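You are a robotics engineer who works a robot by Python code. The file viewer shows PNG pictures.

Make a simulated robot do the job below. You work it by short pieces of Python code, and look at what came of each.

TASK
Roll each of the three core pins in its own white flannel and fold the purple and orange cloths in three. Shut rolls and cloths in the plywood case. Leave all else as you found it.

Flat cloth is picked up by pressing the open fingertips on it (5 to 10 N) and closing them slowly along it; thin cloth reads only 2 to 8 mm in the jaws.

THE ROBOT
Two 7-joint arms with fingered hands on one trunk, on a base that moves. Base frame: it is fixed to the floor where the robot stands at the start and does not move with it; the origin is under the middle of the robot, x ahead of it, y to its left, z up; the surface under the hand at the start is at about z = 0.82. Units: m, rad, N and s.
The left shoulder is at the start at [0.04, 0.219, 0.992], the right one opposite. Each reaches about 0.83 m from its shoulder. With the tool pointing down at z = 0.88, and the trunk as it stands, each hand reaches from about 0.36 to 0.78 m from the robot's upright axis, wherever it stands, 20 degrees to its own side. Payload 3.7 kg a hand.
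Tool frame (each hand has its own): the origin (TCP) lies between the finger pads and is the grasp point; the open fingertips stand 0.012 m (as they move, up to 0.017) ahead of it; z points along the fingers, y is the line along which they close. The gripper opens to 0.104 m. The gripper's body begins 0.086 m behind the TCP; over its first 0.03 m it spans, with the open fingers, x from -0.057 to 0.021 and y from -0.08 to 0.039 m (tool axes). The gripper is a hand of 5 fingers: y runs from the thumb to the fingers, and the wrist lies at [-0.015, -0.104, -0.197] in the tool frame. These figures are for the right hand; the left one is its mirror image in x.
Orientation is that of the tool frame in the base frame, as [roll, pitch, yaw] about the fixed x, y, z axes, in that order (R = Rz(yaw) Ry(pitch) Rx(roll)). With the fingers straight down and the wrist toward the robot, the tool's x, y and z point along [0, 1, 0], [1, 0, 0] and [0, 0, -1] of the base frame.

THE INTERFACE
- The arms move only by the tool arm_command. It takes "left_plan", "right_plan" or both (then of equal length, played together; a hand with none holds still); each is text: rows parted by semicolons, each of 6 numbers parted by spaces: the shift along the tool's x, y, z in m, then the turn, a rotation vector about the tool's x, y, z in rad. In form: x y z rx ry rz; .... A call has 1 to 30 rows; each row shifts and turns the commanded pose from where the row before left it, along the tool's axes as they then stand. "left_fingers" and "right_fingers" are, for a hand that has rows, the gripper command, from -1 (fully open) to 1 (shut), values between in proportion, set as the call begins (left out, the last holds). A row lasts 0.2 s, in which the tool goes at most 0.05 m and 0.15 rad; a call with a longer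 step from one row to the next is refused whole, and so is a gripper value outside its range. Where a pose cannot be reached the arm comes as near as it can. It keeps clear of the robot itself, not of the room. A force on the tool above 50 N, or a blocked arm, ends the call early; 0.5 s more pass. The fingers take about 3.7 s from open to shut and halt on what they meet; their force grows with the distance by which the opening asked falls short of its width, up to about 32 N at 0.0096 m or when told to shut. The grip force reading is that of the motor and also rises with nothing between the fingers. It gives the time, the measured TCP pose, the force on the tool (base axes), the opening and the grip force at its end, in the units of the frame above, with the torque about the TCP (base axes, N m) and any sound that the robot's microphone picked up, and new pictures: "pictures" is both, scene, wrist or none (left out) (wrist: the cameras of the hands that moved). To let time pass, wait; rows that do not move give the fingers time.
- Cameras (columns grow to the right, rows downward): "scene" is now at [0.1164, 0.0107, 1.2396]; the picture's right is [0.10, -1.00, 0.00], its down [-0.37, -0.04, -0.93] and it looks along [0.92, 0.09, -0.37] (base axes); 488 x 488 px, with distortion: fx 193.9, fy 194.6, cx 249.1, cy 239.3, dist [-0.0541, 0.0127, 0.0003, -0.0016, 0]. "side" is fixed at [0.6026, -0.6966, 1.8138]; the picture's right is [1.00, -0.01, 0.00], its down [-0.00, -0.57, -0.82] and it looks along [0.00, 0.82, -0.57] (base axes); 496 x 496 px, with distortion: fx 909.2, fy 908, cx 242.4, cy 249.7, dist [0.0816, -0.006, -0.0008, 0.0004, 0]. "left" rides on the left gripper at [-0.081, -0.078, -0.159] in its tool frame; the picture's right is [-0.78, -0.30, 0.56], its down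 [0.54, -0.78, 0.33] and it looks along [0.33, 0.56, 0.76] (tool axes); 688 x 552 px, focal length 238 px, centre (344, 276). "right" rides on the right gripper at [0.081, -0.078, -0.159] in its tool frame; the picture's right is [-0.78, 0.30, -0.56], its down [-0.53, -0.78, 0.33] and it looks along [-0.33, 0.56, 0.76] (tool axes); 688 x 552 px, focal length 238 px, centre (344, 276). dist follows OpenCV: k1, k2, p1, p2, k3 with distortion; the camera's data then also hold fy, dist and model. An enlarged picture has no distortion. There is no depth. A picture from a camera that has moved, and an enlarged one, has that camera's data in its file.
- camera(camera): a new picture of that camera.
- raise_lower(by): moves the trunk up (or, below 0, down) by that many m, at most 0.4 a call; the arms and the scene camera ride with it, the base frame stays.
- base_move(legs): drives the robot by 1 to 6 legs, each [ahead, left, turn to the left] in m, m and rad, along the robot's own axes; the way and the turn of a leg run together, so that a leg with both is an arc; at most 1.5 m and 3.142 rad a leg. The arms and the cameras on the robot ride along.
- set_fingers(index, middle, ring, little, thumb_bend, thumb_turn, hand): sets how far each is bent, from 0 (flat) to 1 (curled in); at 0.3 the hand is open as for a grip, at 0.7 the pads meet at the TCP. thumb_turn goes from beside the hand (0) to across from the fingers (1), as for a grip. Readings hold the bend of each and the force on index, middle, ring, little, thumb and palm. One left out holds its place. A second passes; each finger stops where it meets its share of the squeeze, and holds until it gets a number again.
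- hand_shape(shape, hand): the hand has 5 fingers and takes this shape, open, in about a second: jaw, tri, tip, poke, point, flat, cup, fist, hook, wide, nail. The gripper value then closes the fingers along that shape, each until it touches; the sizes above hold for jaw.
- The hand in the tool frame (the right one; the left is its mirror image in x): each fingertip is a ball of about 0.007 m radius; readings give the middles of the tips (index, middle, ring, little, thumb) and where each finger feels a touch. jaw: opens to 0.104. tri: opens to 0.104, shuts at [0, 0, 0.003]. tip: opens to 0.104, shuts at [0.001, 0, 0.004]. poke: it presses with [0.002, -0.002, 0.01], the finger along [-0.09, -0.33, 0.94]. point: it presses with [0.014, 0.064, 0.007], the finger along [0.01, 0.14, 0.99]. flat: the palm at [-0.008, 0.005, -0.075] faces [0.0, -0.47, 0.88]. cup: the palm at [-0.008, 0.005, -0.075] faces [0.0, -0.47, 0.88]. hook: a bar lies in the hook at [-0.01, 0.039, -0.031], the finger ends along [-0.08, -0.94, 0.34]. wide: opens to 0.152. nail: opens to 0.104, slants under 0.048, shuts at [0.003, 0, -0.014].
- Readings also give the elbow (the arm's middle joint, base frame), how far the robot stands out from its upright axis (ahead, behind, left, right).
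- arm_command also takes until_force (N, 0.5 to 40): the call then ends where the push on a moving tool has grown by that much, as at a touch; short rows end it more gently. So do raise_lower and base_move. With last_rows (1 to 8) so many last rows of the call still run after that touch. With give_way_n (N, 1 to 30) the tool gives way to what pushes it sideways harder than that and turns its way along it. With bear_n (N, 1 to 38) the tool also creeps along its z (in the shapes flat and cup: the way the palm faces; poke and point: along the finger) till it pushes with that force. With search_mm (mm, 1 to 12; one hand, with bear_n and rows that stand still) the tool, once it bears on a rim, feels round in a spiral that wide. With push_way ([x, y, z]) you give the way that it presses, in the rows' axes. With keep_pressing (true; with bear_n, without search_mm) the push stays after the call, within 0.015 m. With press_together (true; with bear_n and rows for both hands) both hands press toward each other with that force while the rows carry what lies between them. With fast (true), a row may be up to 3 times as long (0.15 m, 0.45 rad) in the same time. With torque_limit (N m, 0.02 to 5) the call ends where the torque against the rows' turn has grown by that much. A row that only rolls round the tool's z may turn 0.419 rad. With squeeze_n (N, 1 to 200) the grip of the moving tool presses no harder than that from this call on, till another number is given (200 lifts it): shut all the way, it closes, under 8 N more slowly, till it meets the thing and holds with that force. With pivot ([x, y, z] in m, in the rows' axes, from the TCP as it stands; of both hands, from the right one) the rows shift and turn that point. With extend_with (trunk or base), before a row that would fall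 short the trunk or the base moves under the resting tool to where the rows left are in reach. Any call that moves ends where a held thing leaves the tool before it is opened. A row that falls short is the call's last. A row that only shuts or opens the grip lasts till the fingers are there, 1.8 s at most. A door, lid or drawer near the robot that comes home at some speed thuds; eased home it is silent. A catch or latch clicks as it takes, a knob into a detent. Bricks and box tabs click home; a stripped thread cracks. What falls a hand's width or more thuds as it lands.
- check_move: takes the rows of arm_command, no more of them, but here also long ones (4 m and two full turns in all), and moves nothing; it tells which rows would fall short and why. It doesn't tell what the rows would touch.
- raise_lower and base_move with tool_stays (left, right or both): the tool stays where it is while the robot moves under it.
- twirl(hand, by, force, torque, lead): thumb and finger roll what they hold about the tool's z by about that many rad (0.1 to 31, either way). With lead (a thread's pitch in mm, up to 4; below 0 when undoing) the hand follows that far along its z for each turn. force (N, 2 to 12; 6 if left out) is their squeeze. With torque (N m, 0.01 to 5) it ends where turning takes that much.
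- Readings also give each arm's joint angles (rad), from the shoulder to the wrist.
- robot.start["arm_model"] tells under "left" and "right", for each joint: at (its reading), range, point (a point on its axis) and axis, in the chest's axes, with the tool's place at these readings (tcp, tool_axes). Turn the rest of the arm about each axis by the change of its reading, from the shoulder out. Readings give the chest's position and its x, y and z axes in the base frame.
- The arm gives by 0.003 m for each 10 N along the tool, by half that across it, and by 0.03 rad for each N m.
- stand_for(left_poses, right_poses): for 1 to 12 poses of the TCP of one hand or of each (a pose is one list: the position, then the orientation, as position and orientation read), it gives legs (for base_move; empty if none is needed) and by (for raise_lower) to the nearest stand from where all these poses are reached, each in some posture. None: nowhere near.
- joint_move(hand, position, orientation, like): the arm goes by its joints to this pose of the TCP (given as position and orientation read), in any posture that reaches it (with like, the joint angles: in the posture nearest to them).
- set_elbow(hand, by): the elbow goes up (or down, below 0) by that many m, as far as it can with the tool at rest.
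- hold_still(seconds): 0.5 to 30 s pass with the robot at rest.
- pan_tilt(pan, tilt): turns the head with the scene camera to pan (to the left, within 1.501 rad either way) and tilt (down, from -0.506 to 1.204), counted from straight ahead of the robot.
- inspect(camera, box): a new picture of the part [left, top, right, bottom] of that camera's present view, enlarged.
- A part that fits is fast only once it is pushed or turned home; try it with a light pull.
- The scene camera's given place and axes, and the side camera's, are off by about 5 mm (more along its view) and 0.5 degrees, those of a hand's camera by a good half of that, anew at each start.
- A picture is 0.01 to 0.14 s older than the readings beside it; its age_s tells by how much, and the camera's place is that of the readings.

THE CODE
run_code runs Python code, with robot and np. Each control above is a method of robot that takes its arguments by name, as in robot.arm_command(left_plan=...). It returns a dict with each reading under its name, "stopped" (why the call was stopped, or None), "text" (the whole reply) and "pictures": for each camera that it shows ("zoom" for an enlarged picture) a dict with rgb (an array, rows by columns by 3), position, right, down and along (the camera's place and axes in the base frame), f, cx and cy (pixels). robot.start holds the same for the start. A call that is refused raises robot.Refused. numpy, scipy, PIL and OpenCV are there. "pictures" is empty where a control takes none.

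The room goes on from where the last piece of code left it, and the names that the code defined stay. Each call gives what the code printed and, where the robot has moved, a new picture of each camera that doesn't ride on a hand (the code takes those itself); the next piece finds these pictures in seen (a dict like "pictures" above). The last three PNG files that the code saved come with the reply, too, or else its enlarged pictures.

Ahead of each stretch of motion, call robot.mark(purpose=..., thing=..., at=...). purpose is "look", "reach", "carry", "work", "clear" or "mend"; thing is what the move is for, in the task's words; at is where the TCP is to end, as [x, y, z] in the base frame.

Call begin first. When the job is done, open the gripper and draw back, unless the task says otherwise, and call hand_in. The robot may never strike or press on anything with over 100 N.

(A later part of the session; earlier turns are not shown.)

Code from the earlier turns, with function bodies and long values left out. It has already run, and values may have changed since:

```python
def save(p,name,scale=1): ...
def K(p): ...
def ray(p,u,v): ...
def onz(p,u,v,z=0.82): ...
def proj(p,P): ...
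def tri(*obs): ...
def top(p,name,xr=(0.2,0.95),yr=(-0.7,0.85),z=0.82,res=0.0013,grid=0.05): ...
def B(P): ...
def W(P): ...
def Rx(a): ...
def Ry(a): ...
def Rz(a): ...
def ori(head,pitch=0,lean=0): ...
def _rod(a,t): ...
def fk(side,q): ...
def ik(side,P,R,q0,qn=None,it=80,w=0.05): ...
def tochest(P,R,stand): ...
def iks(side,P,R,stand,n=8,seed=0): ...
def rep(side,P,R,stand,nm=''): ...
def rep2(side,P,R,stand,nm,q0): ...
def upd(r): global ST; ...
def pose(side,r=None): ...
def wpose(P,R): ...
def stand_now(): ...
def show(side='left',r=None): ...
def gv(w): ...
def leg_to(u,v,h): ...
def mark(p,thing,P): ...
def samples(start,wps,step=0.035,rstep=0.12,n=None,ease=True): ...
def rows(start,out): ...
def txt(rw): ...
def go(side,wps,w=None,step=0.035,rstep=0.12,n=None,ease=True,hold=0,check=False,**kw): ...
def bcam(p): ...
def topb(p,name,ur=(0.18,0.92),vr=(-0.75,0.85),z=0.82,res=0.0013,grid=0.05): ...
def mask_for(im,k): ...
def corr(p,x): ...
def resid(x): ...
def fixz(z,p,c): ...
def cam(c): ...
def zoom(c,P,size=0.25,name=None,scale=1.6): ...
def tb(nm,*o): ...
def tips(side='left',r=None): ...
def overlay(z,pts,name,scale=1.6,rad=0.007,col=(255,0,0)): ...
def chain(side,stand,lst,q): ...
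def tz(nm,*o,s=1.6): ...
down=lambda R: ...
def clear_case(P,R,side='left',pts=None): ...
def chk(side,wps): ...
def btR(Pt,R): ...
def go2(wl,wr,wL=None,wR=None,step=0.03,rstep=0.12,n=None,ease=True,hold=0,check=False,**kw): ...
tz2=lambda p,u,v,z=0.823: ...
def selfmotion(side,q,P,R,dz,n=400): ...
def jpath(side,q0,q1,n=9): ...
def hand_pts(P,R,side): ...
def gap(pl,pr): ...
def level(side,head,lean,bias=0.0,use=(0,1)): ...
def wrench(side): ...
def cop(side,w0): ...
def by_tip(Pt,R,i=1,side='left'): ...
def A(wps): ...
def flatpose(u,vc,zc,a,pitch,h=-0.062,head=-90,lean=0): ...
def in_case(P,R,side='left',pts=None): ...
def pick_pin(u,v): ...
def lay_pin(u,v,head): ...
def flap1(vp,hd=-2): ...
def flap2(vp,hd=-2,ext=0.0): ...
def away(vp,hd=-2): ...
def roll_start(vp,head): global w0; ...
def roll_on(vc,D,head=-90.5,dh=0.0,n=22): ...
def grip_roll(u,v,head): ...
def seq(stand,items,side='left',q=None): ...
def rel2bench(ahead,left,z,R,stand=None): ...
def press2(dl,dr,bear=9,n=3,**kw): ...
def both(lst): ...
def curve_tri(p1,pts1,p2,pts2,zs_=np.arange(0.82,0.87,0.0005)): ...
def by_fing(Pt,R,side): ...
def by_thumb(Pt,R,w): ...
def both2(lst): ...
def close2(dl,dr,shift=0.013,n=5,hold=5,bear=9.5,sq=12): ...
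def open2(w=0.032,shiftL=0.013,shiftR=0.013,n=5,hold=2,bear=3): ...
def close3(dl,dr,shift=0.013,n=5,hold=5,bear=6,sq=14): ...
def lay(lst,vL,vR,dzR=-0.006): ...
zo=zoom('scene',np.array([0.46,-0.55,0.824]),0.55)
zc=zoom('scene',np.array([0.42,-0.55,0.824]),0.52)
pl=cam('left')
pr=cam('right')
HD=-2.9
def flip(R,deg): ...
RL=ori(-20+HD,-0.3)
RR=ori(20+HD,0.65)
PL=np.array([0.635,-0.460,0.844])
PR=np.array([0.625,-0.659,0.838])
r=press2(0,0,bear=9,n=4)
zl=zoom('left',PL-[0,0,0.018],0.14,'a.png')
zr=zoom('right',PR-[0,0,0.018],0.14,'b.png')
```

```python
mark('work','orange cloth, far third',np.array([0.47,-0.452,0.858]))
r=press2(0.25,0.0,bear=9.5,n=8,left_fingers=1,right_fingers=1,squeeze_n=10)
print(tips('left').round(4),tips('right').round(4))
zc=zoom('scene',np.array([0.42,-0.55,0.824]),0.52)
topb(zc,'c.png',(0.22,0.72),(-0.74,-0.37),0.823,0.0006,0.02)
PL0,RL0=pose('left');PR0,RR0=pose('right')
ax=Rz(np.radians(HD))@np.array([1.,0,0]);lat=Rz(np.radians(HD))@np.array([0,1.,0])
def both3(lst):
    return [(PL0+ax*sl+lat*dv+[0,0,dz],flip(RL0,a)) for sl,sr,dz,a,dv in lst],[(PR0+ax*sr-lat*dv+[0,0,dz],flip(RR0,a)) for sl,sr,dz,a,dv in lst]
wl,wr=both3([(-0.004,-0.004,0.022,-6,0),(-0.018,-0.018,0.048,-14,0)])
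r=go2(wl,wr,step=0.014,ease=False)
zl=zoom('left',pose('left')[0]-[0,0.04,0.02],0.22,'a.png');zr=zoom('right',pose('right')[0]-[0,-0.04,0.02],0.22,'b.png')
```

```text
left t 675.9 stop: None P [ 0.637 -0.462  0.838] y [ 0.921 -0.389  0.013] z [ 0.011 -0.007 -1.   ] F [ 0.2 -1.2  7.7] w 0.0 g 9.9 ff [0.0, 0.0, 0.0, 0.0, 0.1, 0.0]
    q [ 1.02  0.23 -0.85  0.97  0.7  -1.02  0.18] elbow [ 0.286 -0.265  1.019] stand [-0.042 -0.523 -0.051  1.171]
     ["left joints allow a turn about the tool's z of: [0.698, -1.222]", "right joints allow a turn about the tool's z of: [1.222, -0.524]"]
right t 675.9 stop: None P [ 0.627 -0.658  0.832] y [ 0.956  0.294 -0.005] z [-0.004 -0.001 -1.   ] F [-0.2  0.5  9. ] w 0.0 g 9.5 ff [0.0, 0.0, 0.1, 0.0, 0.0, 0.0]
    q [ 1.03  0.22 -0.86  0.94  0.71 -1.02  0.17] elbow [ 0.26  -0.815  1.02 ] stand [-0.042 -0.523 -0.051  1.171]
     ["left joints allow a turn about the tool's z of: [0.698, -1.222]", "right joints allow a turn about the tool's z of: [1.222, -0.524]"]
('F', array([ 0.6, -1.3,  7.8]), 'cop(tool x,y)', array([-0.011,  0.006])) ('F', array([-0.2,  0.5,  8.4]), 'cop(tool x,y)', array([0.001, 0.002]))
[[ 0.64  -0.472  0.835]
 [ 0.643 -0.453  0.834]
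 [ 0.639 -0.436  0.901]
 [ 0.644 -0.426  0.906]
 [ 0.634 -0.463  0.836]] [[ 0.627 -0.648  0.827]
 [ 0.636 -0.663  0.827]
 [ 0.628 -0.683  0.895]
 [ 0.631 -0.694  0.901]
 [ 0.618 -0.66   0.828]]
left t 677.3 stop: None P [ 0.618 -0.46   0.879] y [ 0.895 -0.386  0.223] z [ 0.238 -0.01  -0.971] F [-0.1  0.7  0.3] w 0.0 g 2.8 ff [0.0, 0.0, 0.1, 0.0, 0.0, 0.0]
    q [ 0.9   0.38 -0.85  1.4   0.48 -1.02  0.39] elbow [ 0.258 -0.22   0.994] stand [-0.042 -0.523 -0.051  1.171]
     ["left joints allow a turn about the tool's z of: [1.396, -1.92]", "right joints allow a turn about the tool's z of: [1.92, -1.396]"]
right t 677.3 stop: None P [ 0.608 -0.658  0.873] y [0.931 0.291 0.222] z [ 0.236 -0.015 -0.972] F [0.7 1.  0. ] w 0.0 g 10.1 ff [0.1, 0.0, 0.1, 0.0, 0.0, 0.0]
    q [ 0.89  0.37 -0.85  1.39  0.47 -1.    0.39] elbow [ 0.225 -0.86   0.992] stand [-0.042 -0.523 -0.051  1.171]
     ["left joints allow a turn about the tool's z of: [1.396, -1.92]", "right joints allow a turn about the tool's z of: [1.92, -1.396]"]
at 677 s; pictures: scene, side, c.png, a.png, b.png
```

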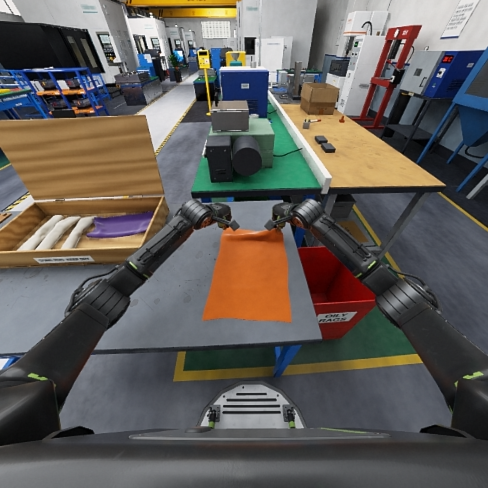

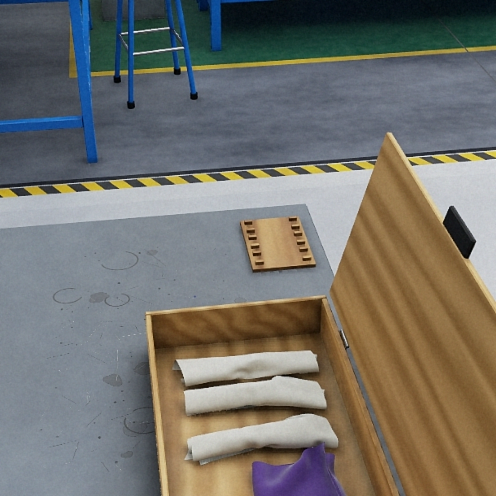

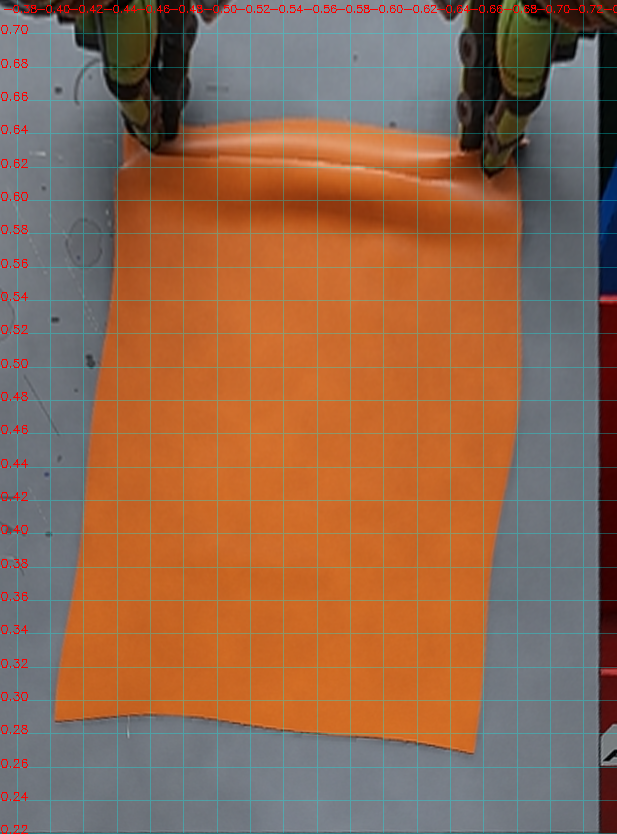

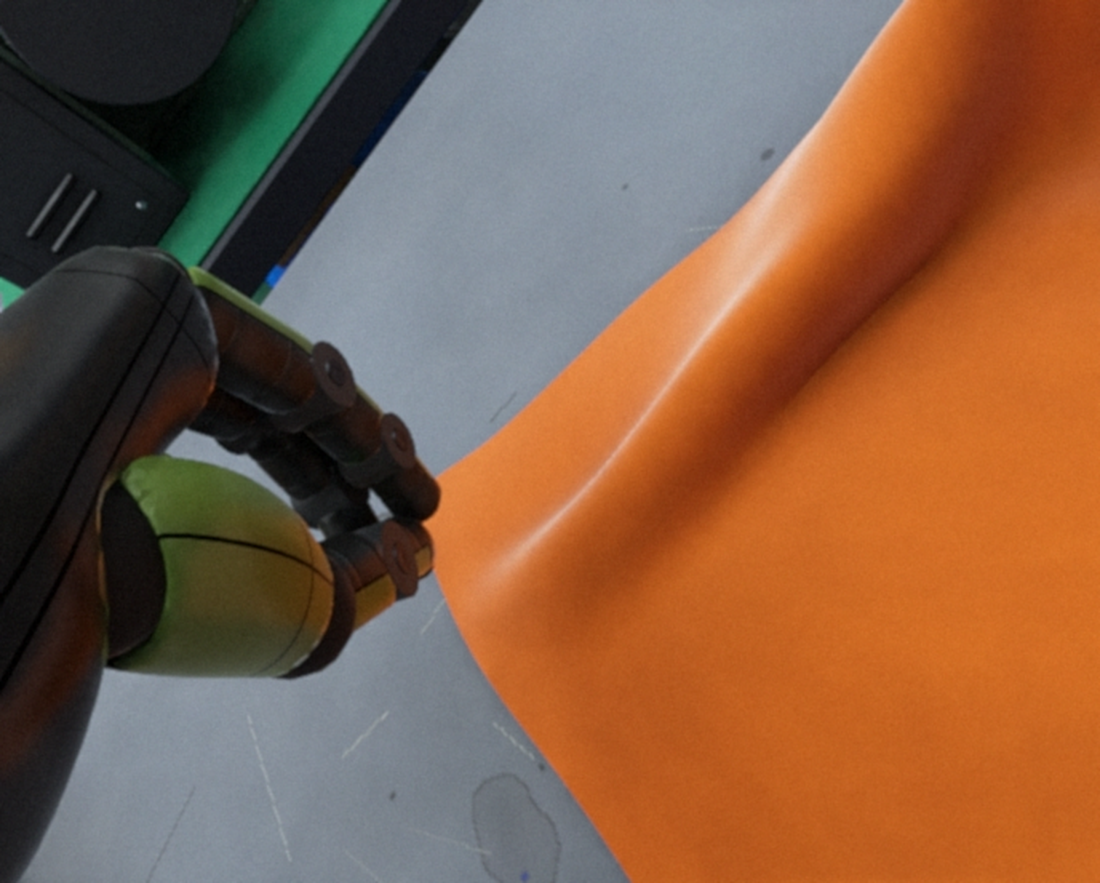

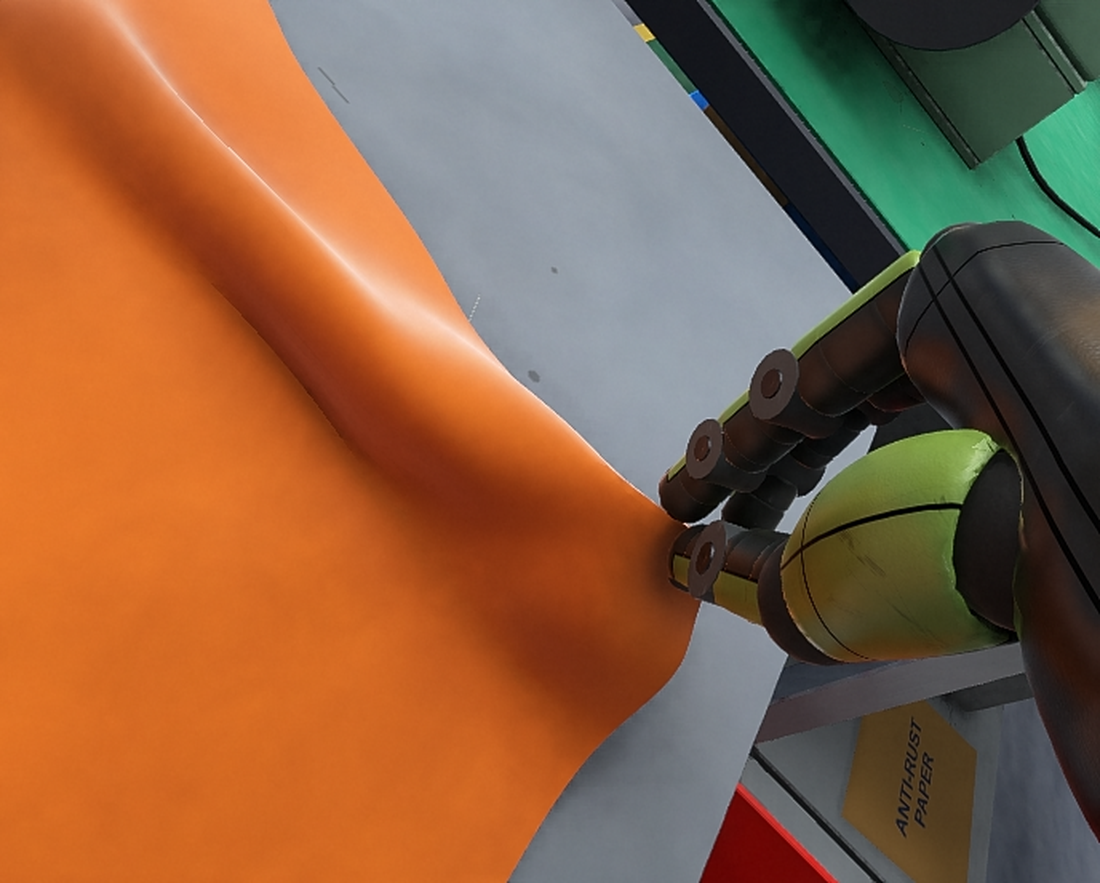

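```python
zc=zoom('scene',np.array([0.58,-0.55,0.84]),0.32,'a.png')
topb(zc,'b.png',(0.50,0.70),(-0.72,-0.40),0.823,0.0004,0.02)
pr=zoom('right',np.array([0.63,-0.47,0.83]),0.2,'c.png')
```

```text
at 677 s; pictures: a.png, b.png, c.png
```

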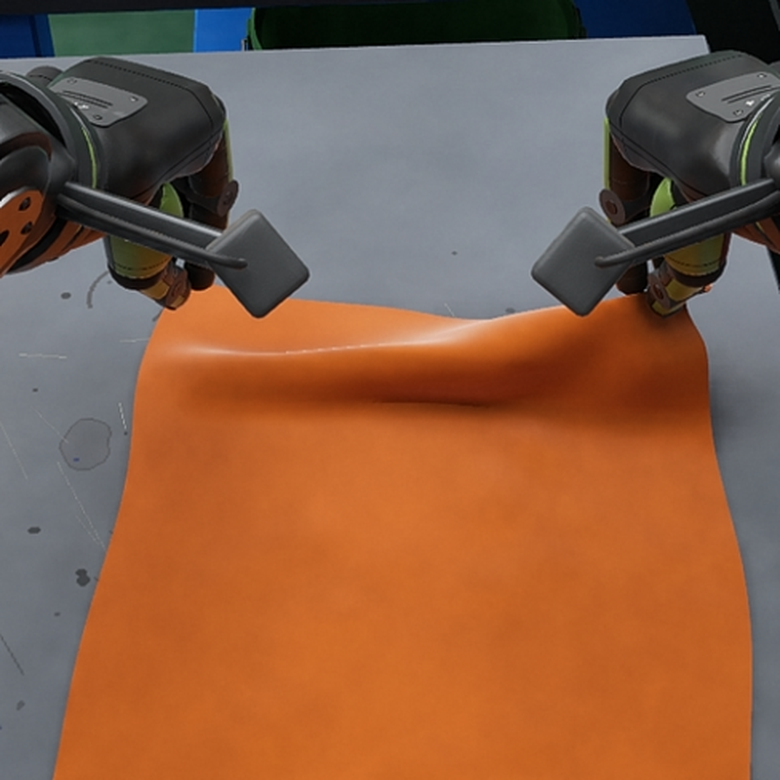

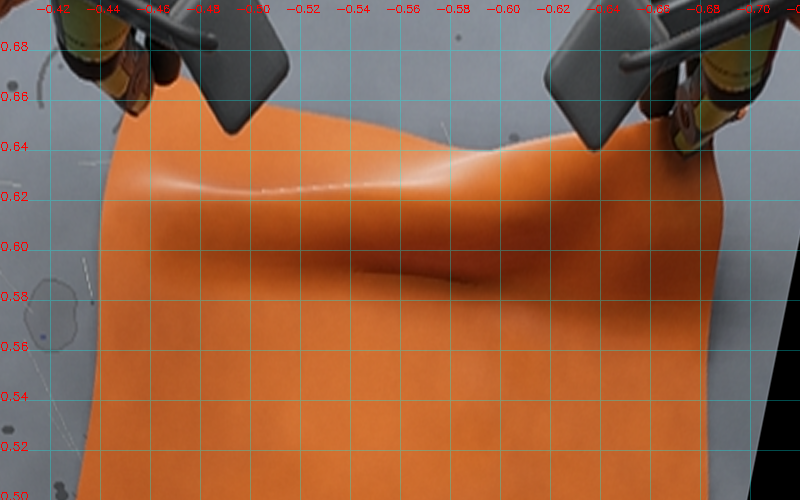

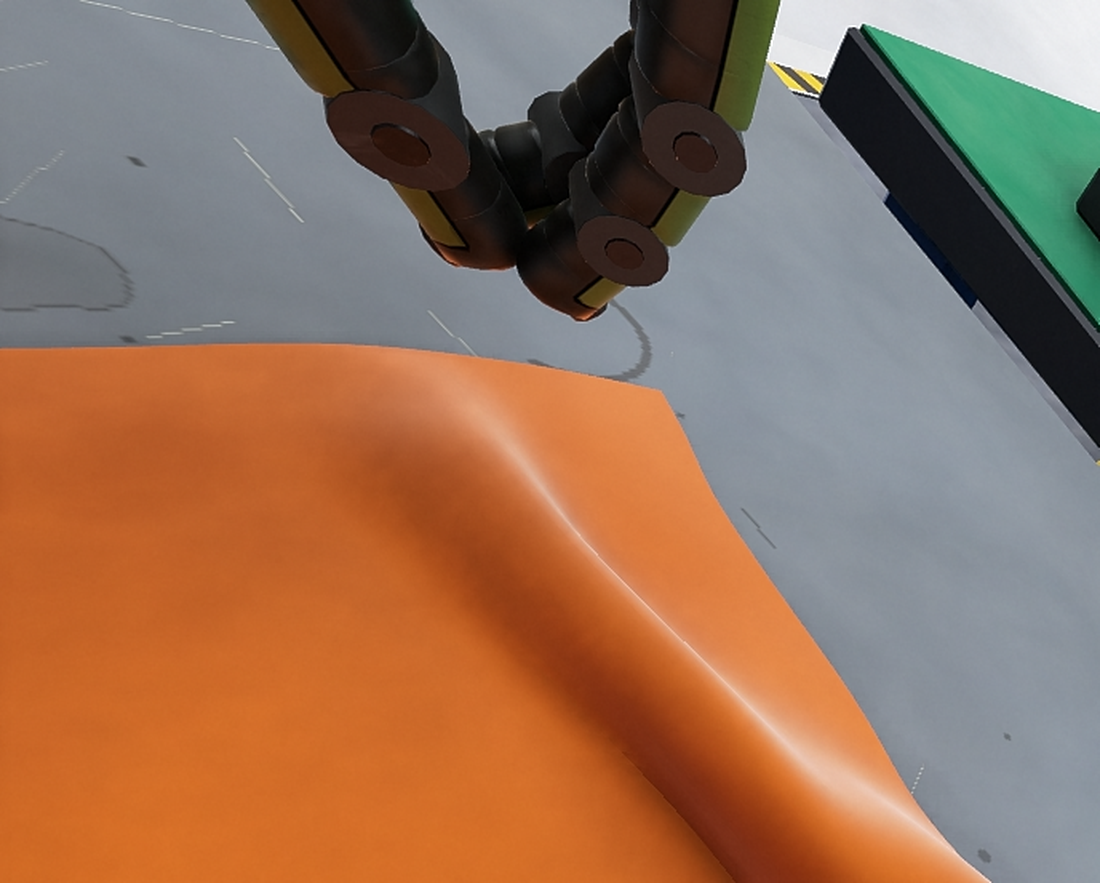

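```python
print([B(onz(pr,x/1.6,y/1.6,0.821)).round(4)[:2].tolist() for x,y in [(663,390),(715,497),(835,665),(500,360)]])
print([B(onz(zl,x/1.6,y/1.6,0.827)).round(4)[:2].tolist() for x,y in [(440,476),(500,432),(640,298),(440,580)]])
RL=ori(-20+HD,-0.4)
PL=np.array([0.643,-0.476,0.846])
mark('mend','orange cloth far left corner',PL)
r=go2([(PL+[-0.004,0,0.018],RL),(PL,RL)],[(PR0+[0,0,0.008],RR0)],wL=0.028,step=0.012,squeeze_n=10)
print(tips('left').round(4))
zl=zoom('left',PL-[0,0,0.018],0.14,'a.png');zr=zoom('right',PL-[0,0,0.018],0.14,'b.png')
```

```text
[[0.6793, -0.4521], [0.666, -0.4852], [0.656, -0.5389], [0.644, -0.4401]]
[[0.6751, -0.4681], [0.6663, -0.4922], [0.6557, -0.551], [0.6466, -0.4455]]
left t 679.7 stop: None P [ 0.643 -0.475  0.846] y [ 0.92  -0.392  0.009] z [ 0.009 -0.001 -1.   ] F [-0.2 -0.1 -0.4] w 0.0286 g 0.0 ff [0.1, 0.0, 0.1, 0.0, 0.0, 0.1]
    q [ 1.05  0.19 -0.85  0.94  0.69 -1.04  0.18] elbow [ 0.291 -0.278  1.025] stand [-0.042 -0.523 -0.051  1.171]
     ["left joints allow a turn about the tool's z of: [0.524, -1.222]", "right joints allow a turn about the tool's z of: [1.222, -0.698]"]
right t 679.7 stop: None P [ 0.627 -0.658  0.839] y [ 0.955  0.298 -0.006] z [-0.005 -0.002 -1.   ] F [-0.1  0.   0.2] w 0.0 g 10.2 ff [0.0, 0.0, 0.1, 0.0, 0.1, 0.0]
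    q [ 1.03  0.23 -0.85  0.97  0.7  -1.04  0.18] elbow [ 0.259 -0.818  1.021] stand [-0.042 -0.523 -0.051  1.171]
     ["left joints allow a turn about the tool's z of: [0.524, -1.222]", "right joints allow a turn about the tool's z of: [1.222, -0.698]"]
[[ 0.658 -0.493  0.842]
 [ 0.666 -0.475  0.842]
 [ 0.645 -0.45   0.902]
 [ 0.648 -0.439  0.908]
 [ 0.623 -0.466  0.842]]
at 680 s; pictures: scene, side, a.png, b.png
```

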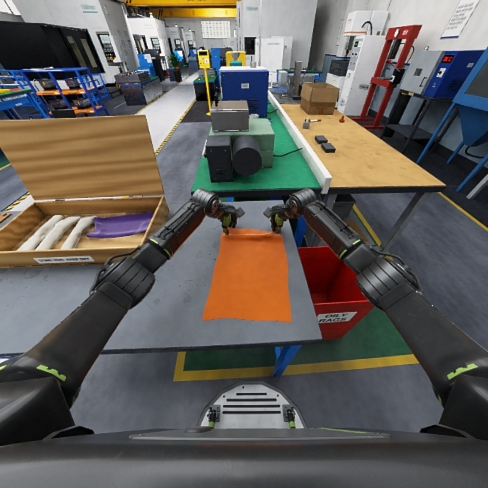

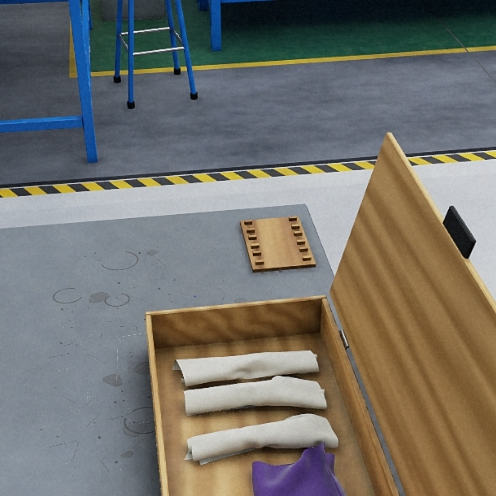

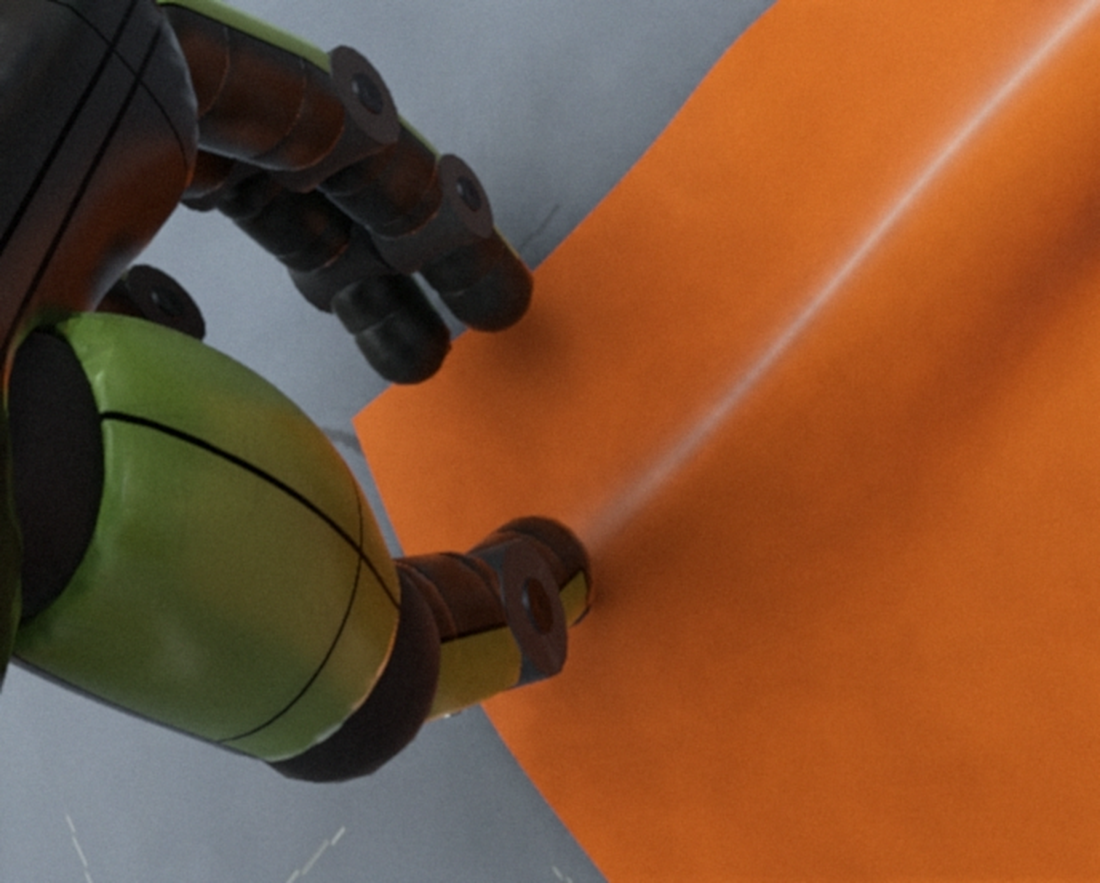

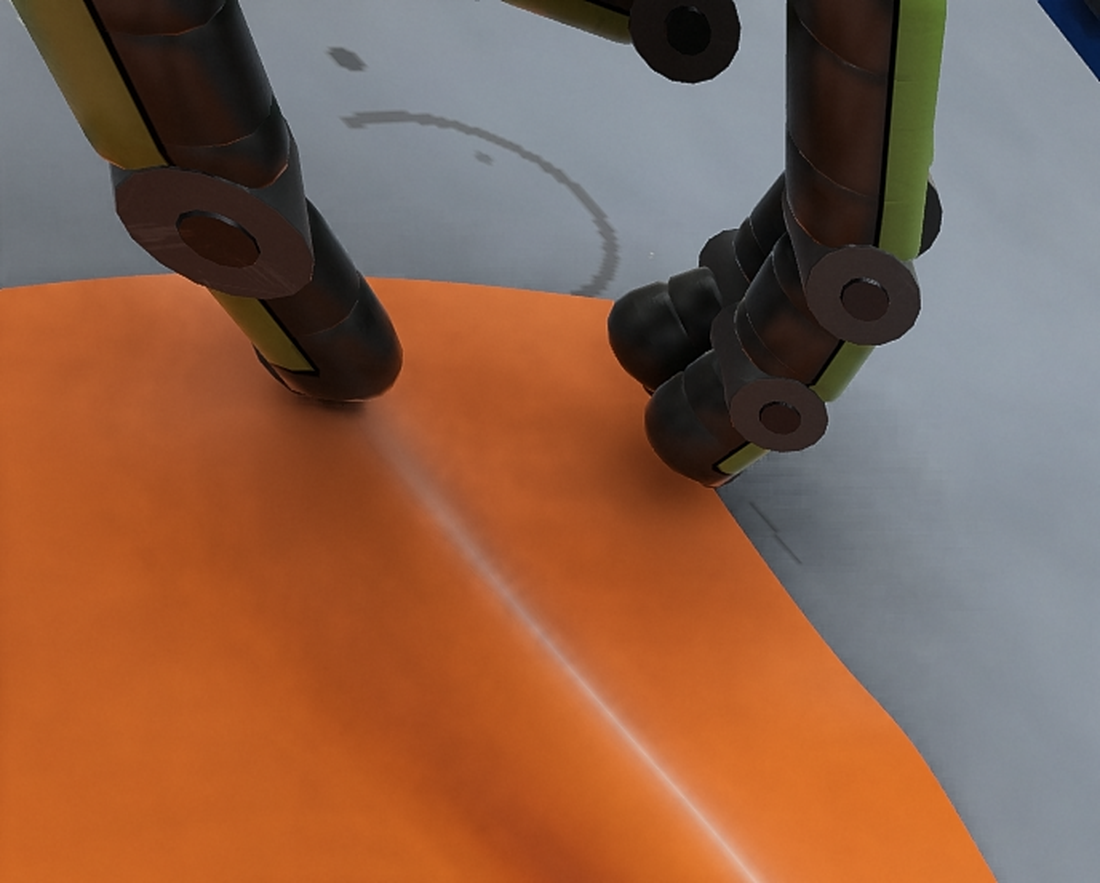

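```python
wl0=wrench('left')
PL,_=pose('left')
r=go('left',[(PL+[-0.002,0.001,-0.004],RL),(PL+[-0.002,0.001,-0.013],RL)],n=4,ease=False,until_force=2.5)
r=go('left',[],hold=4,bear_n=9);print(cop('left',wl0))
```

```text
left t 681.0 stop: stopped in row 4 (left hand): the force on the tool changed by as much as was asked; the commanded pose now lies on the row's line, as far along as the tool got P [ 0.642 -0.475  0.839] y [ 0.92  -0.392  0.011] z [ 0.011 -0.001 -1.   ] F [-0.5  0.3  1. ] w 0.0281 g 0.0 ff [0.1, 0.1, 0.1, 0.0, 0.1, 0.1]
    q [ 1.03  0.19 -0.85  0.93  0.68 -1.02  0.18] elbow [ 0.29  -0.278  1.022] stand [-0.042 -0.523 -0.051  1.171]
     ["left joints allow a turn about the tool's z of: [0.524, -1.222]", "stopped in row 4 (left hand): the force on the tool changed by as much as was asked; the commanded pose now lies on the row's line, as far along as the tool got"]
left t 682.0 stop: None P [ 0.642 -0.475  0.838] y [ 0.92  -0.392  0.016] z [ 0.014 -0.006 -1.   ] F [-0.6  1.3 10.4] w 0.0282 g 0.1 ff [0.0, 0.0, 0.0, 0.1, 0.1, 0.0]
    q [ 1.03  0.19 -0.85  0.93  0.68 -1.01  0.17] elbow [ 0.289 -0.279  1.021] stand [-0.042 -0.523 -0.051  1.171]
     ["left joints allow a turn about the tool's z of: [0.524, -1.222]"]
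('F', array([-0.4,  1.4, 10.8]), 'cop(tool x,y)', array([-0.004, -0.001]))
at 682 s; pictures: scene, side
```

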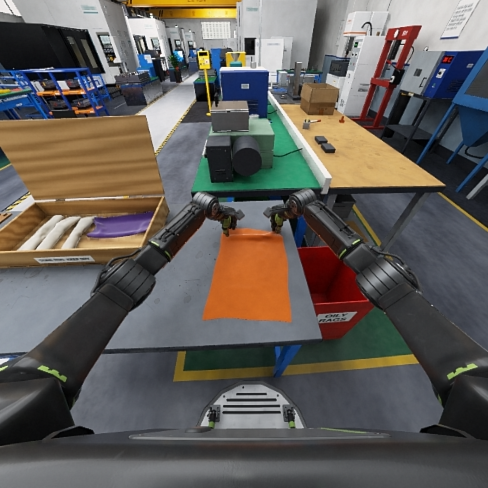

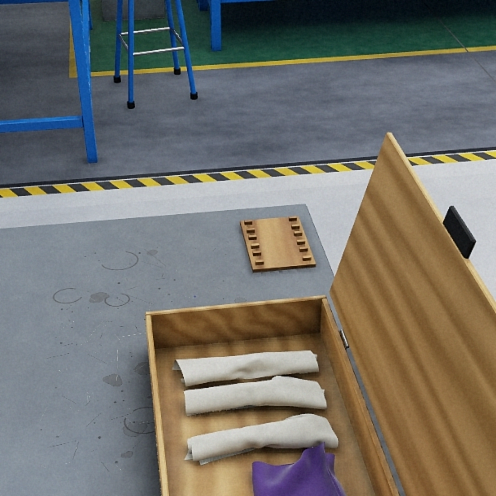

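```python
r=go('left',[],hold=9,w=0.0,bear_n=9.5,squeeze_n=10);print(cop('left',wl0),tips('left').round(4))
zl=zoom('left',PL-[0,0,0.018],0.14,'a.png');zr=zoom('right',PL-[0,0,0.018],0.14,'b.png')
zc=zoom('scene',np.array([0.42,-0.55,0.824]),0.52)
topb(zc,'c.png',(0.22,0.72),(-0.74,-0.37),0.823,0.0006,0.02)
```

```text
left t 685.6 stop: None P [ 0.642 -0.477  0.839] y [ 0.919 -0.394  0.016] z [ 0.014 -0.006 -1.   ] F [ 1.1 -0.9 10.3] w 0.0 g 9.9 ff [0.1, 0.0, 0.0, 0.1, 0.0, 0.1]
    q [ 1.03  0.19 -0.85  0.92  0.68 -1.01  0.17] elbow [ 0.29  -0.28   1.022] stand [-0.042 -0.523 -0.051  1.171]
     ["left joints allow a turn about the tool's z of: [0.524, -1.222]"]
('F', array([ 1.3, -0.8, 10.7]), 'cop(tool x,y)', array([ 0.004, -0.002])) [[ 0.64  -0.485  0.834]
 [ 0.647 -0.47   0.834]
 [ 0.647 -0.452  0.903]
 [ 0.651 -0.441  0.91 ]
 [ 0.633 -0.473  0.835]]
at 686 s; pictures: scene, side, a.png, b.png, c.png
```

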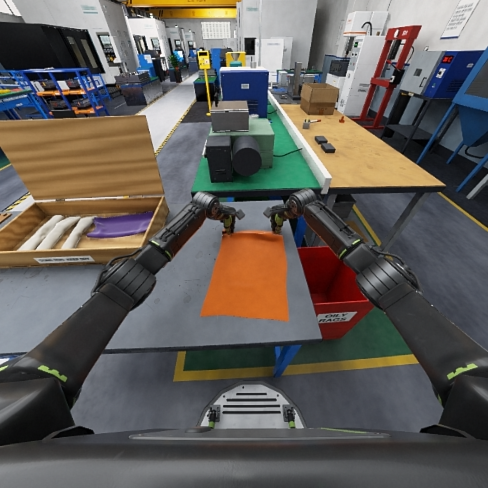

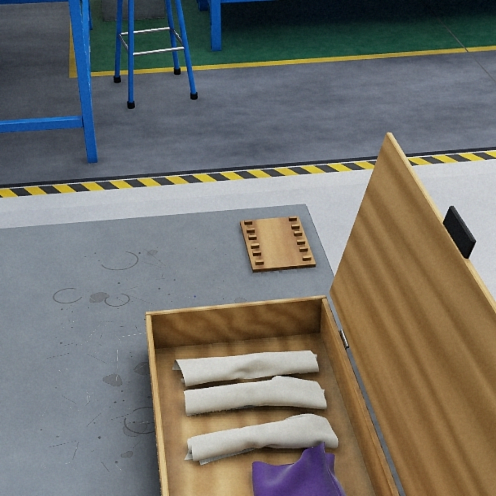

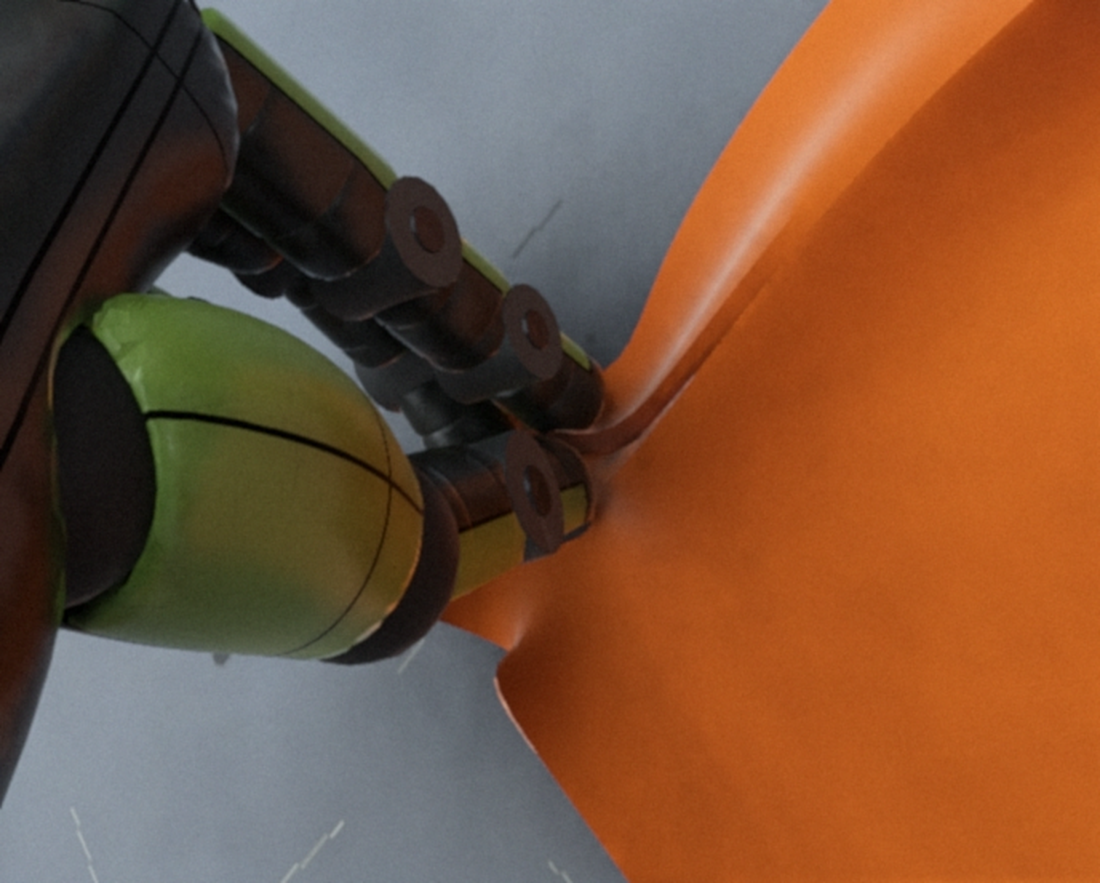

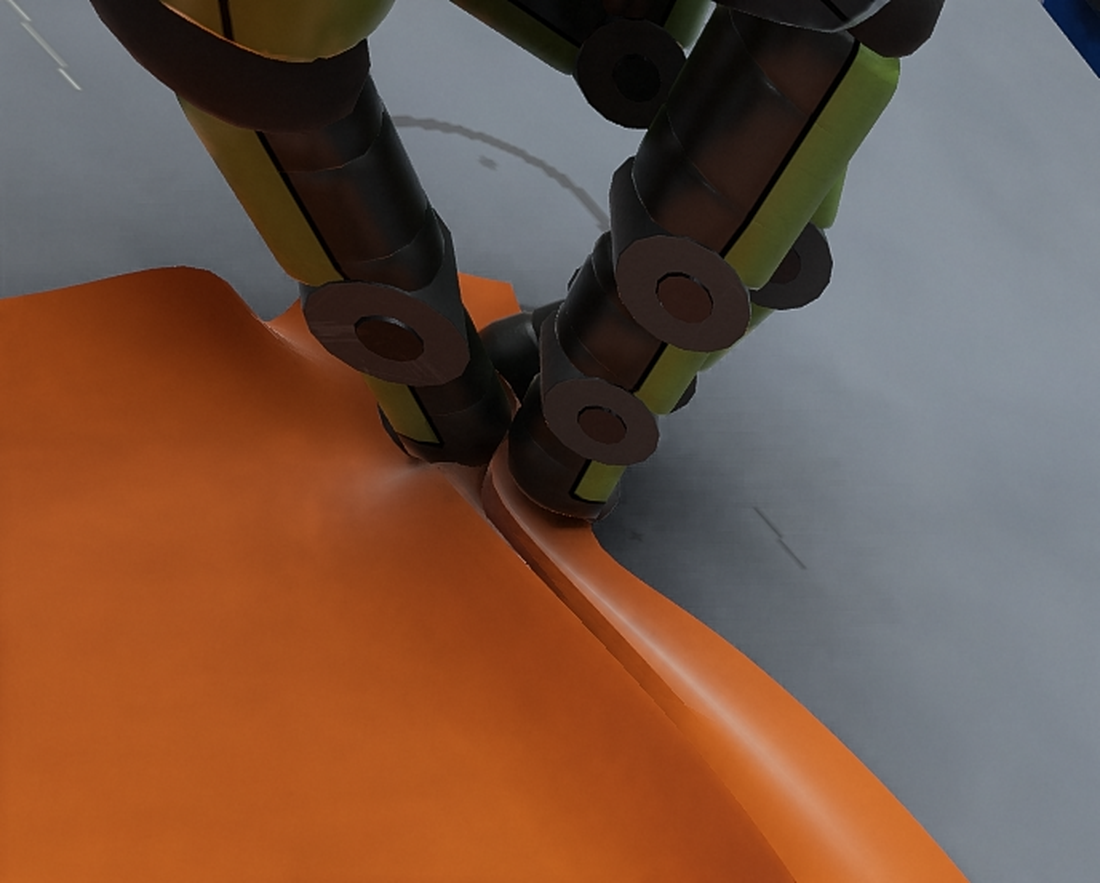

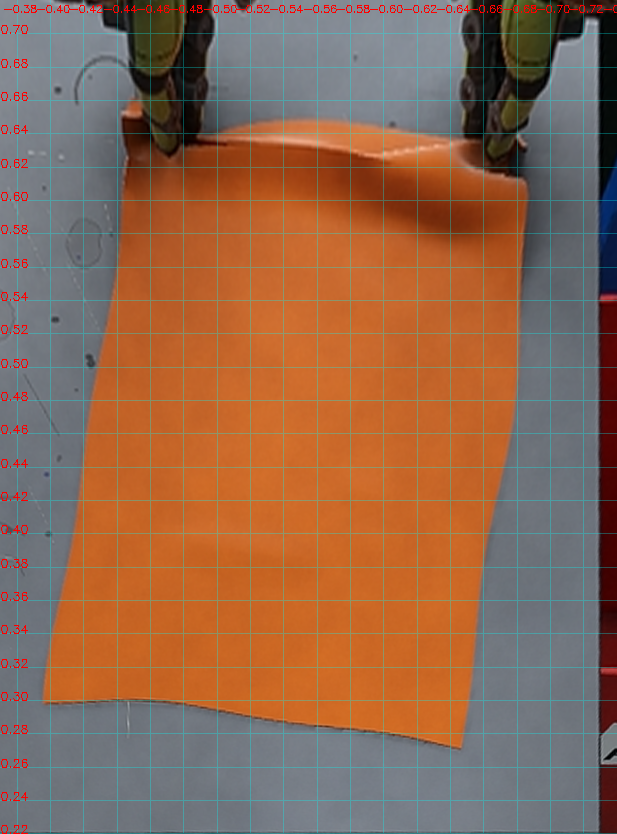

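```python
HD=-6.7
ax=Rz(np.radians(HD))@np.array([1.,0,0]);lat=Rz(np.radians(HD))@np.array([0,1.,0])
PL0,RL0=pose('left')
mark('work','orange cloth, far third',PL0-0.15*ax+[0,0,0.018])
wl,wr=both3([(-0.005,-0.005,0.026,-7,0),(-0.026,-0.028,0.056,-16,0.001)])
r=go2(wl,wr,step=0.014,ease=False)
zl=zoom('left',pose('left')[0]-[0,0.04,0.02],0.22,'a.png');zc=zoom('scene',np.array([0.56,-0.55,0.86]),0.34,'b.png')
```

```text
left t 687.2 stop: None P [ 0.616 -0.471  0.889] y [ 0.884 -0.38   0.27 ] z [ 0.279 -0.034 -0.96 ] F [-0.5 -0.   0.4] w 0.0 g 9.9 ff [0.0, 0.0, 0.0, 0.0, 0.0, 0.0]
    q [ 0.87  0.37 -0.83  1.44  0.43 -1.    0.41] elbow [ 0.255 -0.222  0.988] stand [-0.042 -0.523 -0.051  1.171]
     ["left joints allow a turn about the tool's z of: [1.571, -2.094]", "right joints allow a turn about the tool's z of: [2.094, -1.571]"]
right t 687.2 stop: None P [ 0.599 -0.655  0.887] y [0.923 0.296 0.245] z [ 0.267 -0.035 -0.963] F [ 0.7  1.6 -0.2] w 0.0 g 9.6 ff [0.0, 0.0, 0.0, 0.0, 0.1, 0.1]
    q [ 0.88  0.39 -0.85  1.47  0.42 -1.05  0.42] elbow [ 0.221 -0.865  0.99 ] stand [-0.042 -0.523 -0.051  1.171]
     ["left joints allow a turn about the tool's z of: [1.571, -2.094]", "right joints allow a turn about the tool's z of: [2.094, -1.571]"]
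at 688 s; pictures: scene, side, a.png, b.png
```

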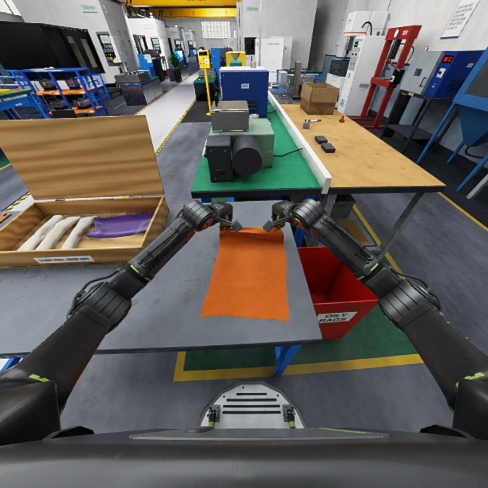

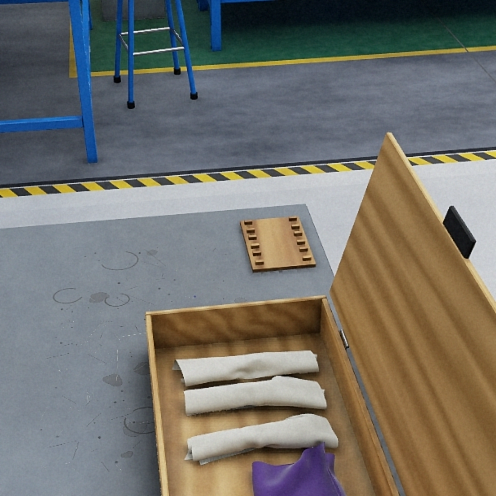

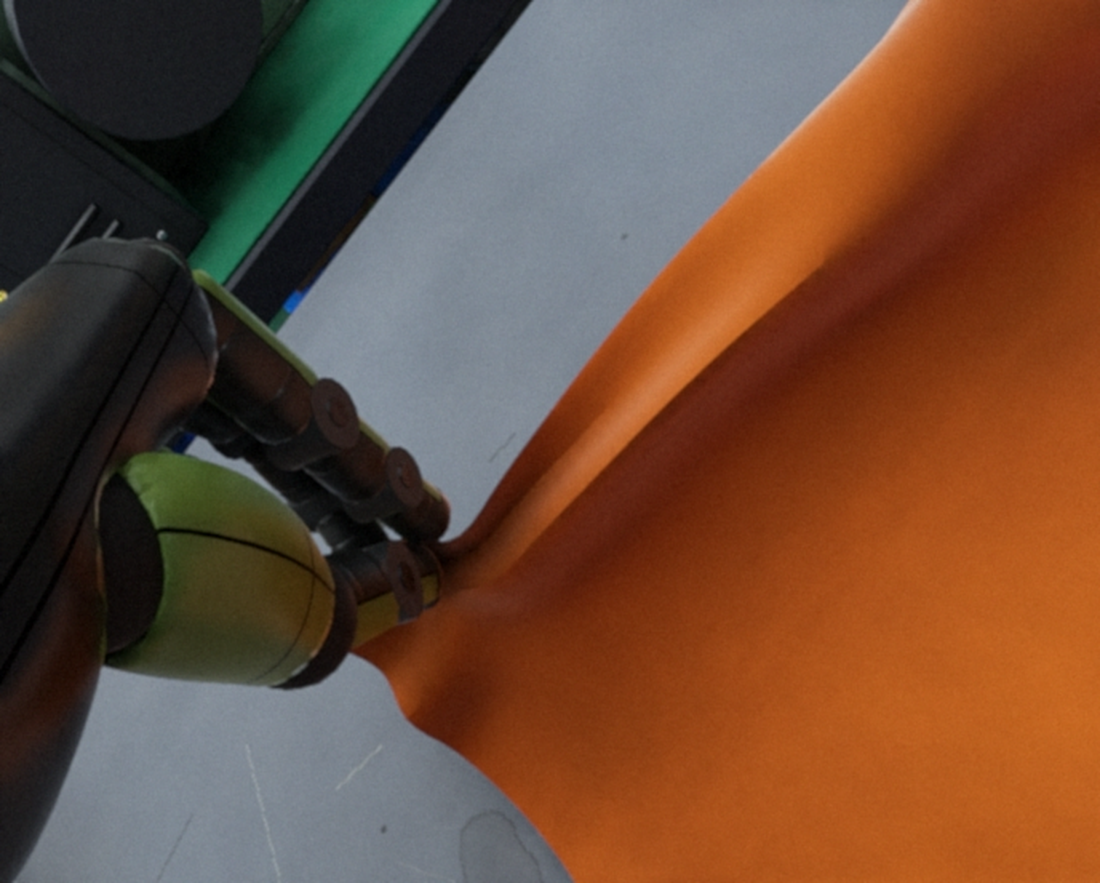

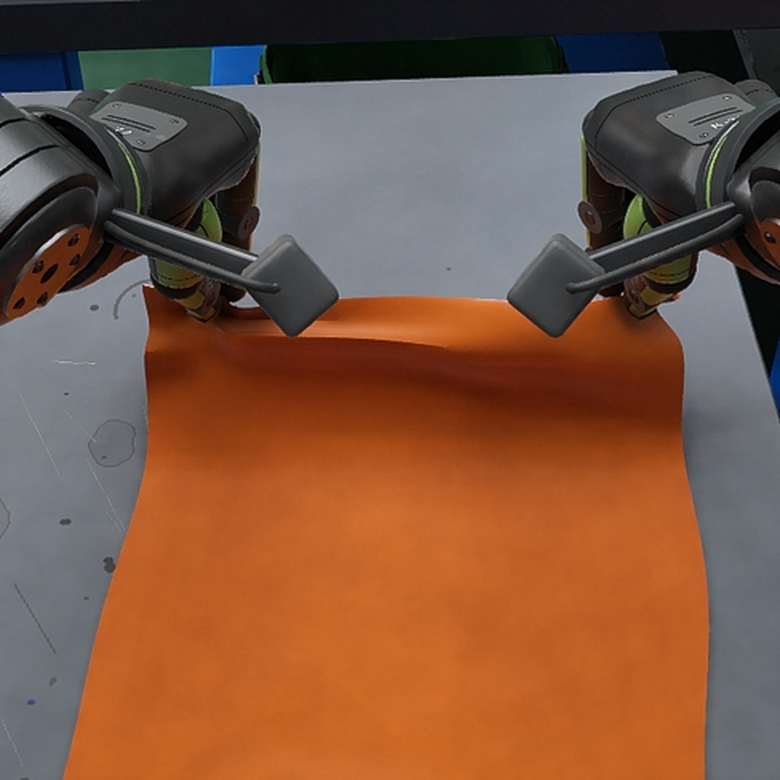

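```python
wl,wr=both3([(-0.077,-0.085,0.074,-28,0.002),(-0.122,-0.135,0.059,-38,0.002),(-0.146,-0.163,0.035,-42,0.002),(-0.151,-0.169,0.021,-42,0.002)])
print(go2(wl,wr,step=0.015,check=True)[:60],clear_case(*wl[-1],'left'),clear_case(*wr[-1],'right'),gap(wl[-1],wr[-1]))
r=go2(wl,wr,step=0.015)
zc=zoom('scene',np.array([0.42,-0.55,0.824]),0.46)
topb(zc,'a.png',(0.22,0.62),(-0.74,-0.37),0.826,0.0006,0.02)
zr=zoom('right',pose('right')[0]-[0,-0.06,0.0],0.24,'b.png');zl=zoom('left',pose('left')[0]-[0,0.06,0.0],0.24,'c.png')
```

```text
every row is in reach
left fingertips at the last pose, as n (0.2108, 0.8355) (0.4146, 0.8293) (0.042, 30, 30)
left t 691.0 stop: None P [ 0.493 -0.457  0.859] y [ 0.665 -0.367  0.651] z [ 0.673 -0.083 -0.735] F [-0.2  1.1  1.2] w 0.0 g 9.9 ff [0.0, 0.1, 0.1, 0.0, 0.0, 0.0]
    q [ 0.24  0.5  -0.72  1.96 -0.44 -0.69  0.79] elbow [ 0.099 -0.172  0.899] stand [-0.042 -0.523 -0.051  1.17 ]
     ["left joints allow a turn about the tool's z of: [1.571, -1.047]", "right joints allow a turn about the tool's z of: [1.222, -5.061]"]
right t 691.0 stop: None P [ 0.458 -0.641  0.854] y [0.727 0.323 0.606] z [ 0.66  -0.081 -0.747] F [ 1.7  3.3 -1. ] w 0.0 g 10.2 ff [0.0, 0.0, 0.0, 0.0, 0.0, 0.0]
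    q [ 0.29  0.54 -0.89  2.02 -0.54 -0.9   0.85] elbow [ 0.073 -0.902  0.907] stand [-0.042 -0.523 -0.051  1.17 ]
     ["left joints allow a turn about the tool's z of: [1.571, -1.047]", "right joints allow a turn about the tool's z of: [1.222, -5.061]"]
at 695 s; pictures: scene, side, a.png, b.png, c.png
```

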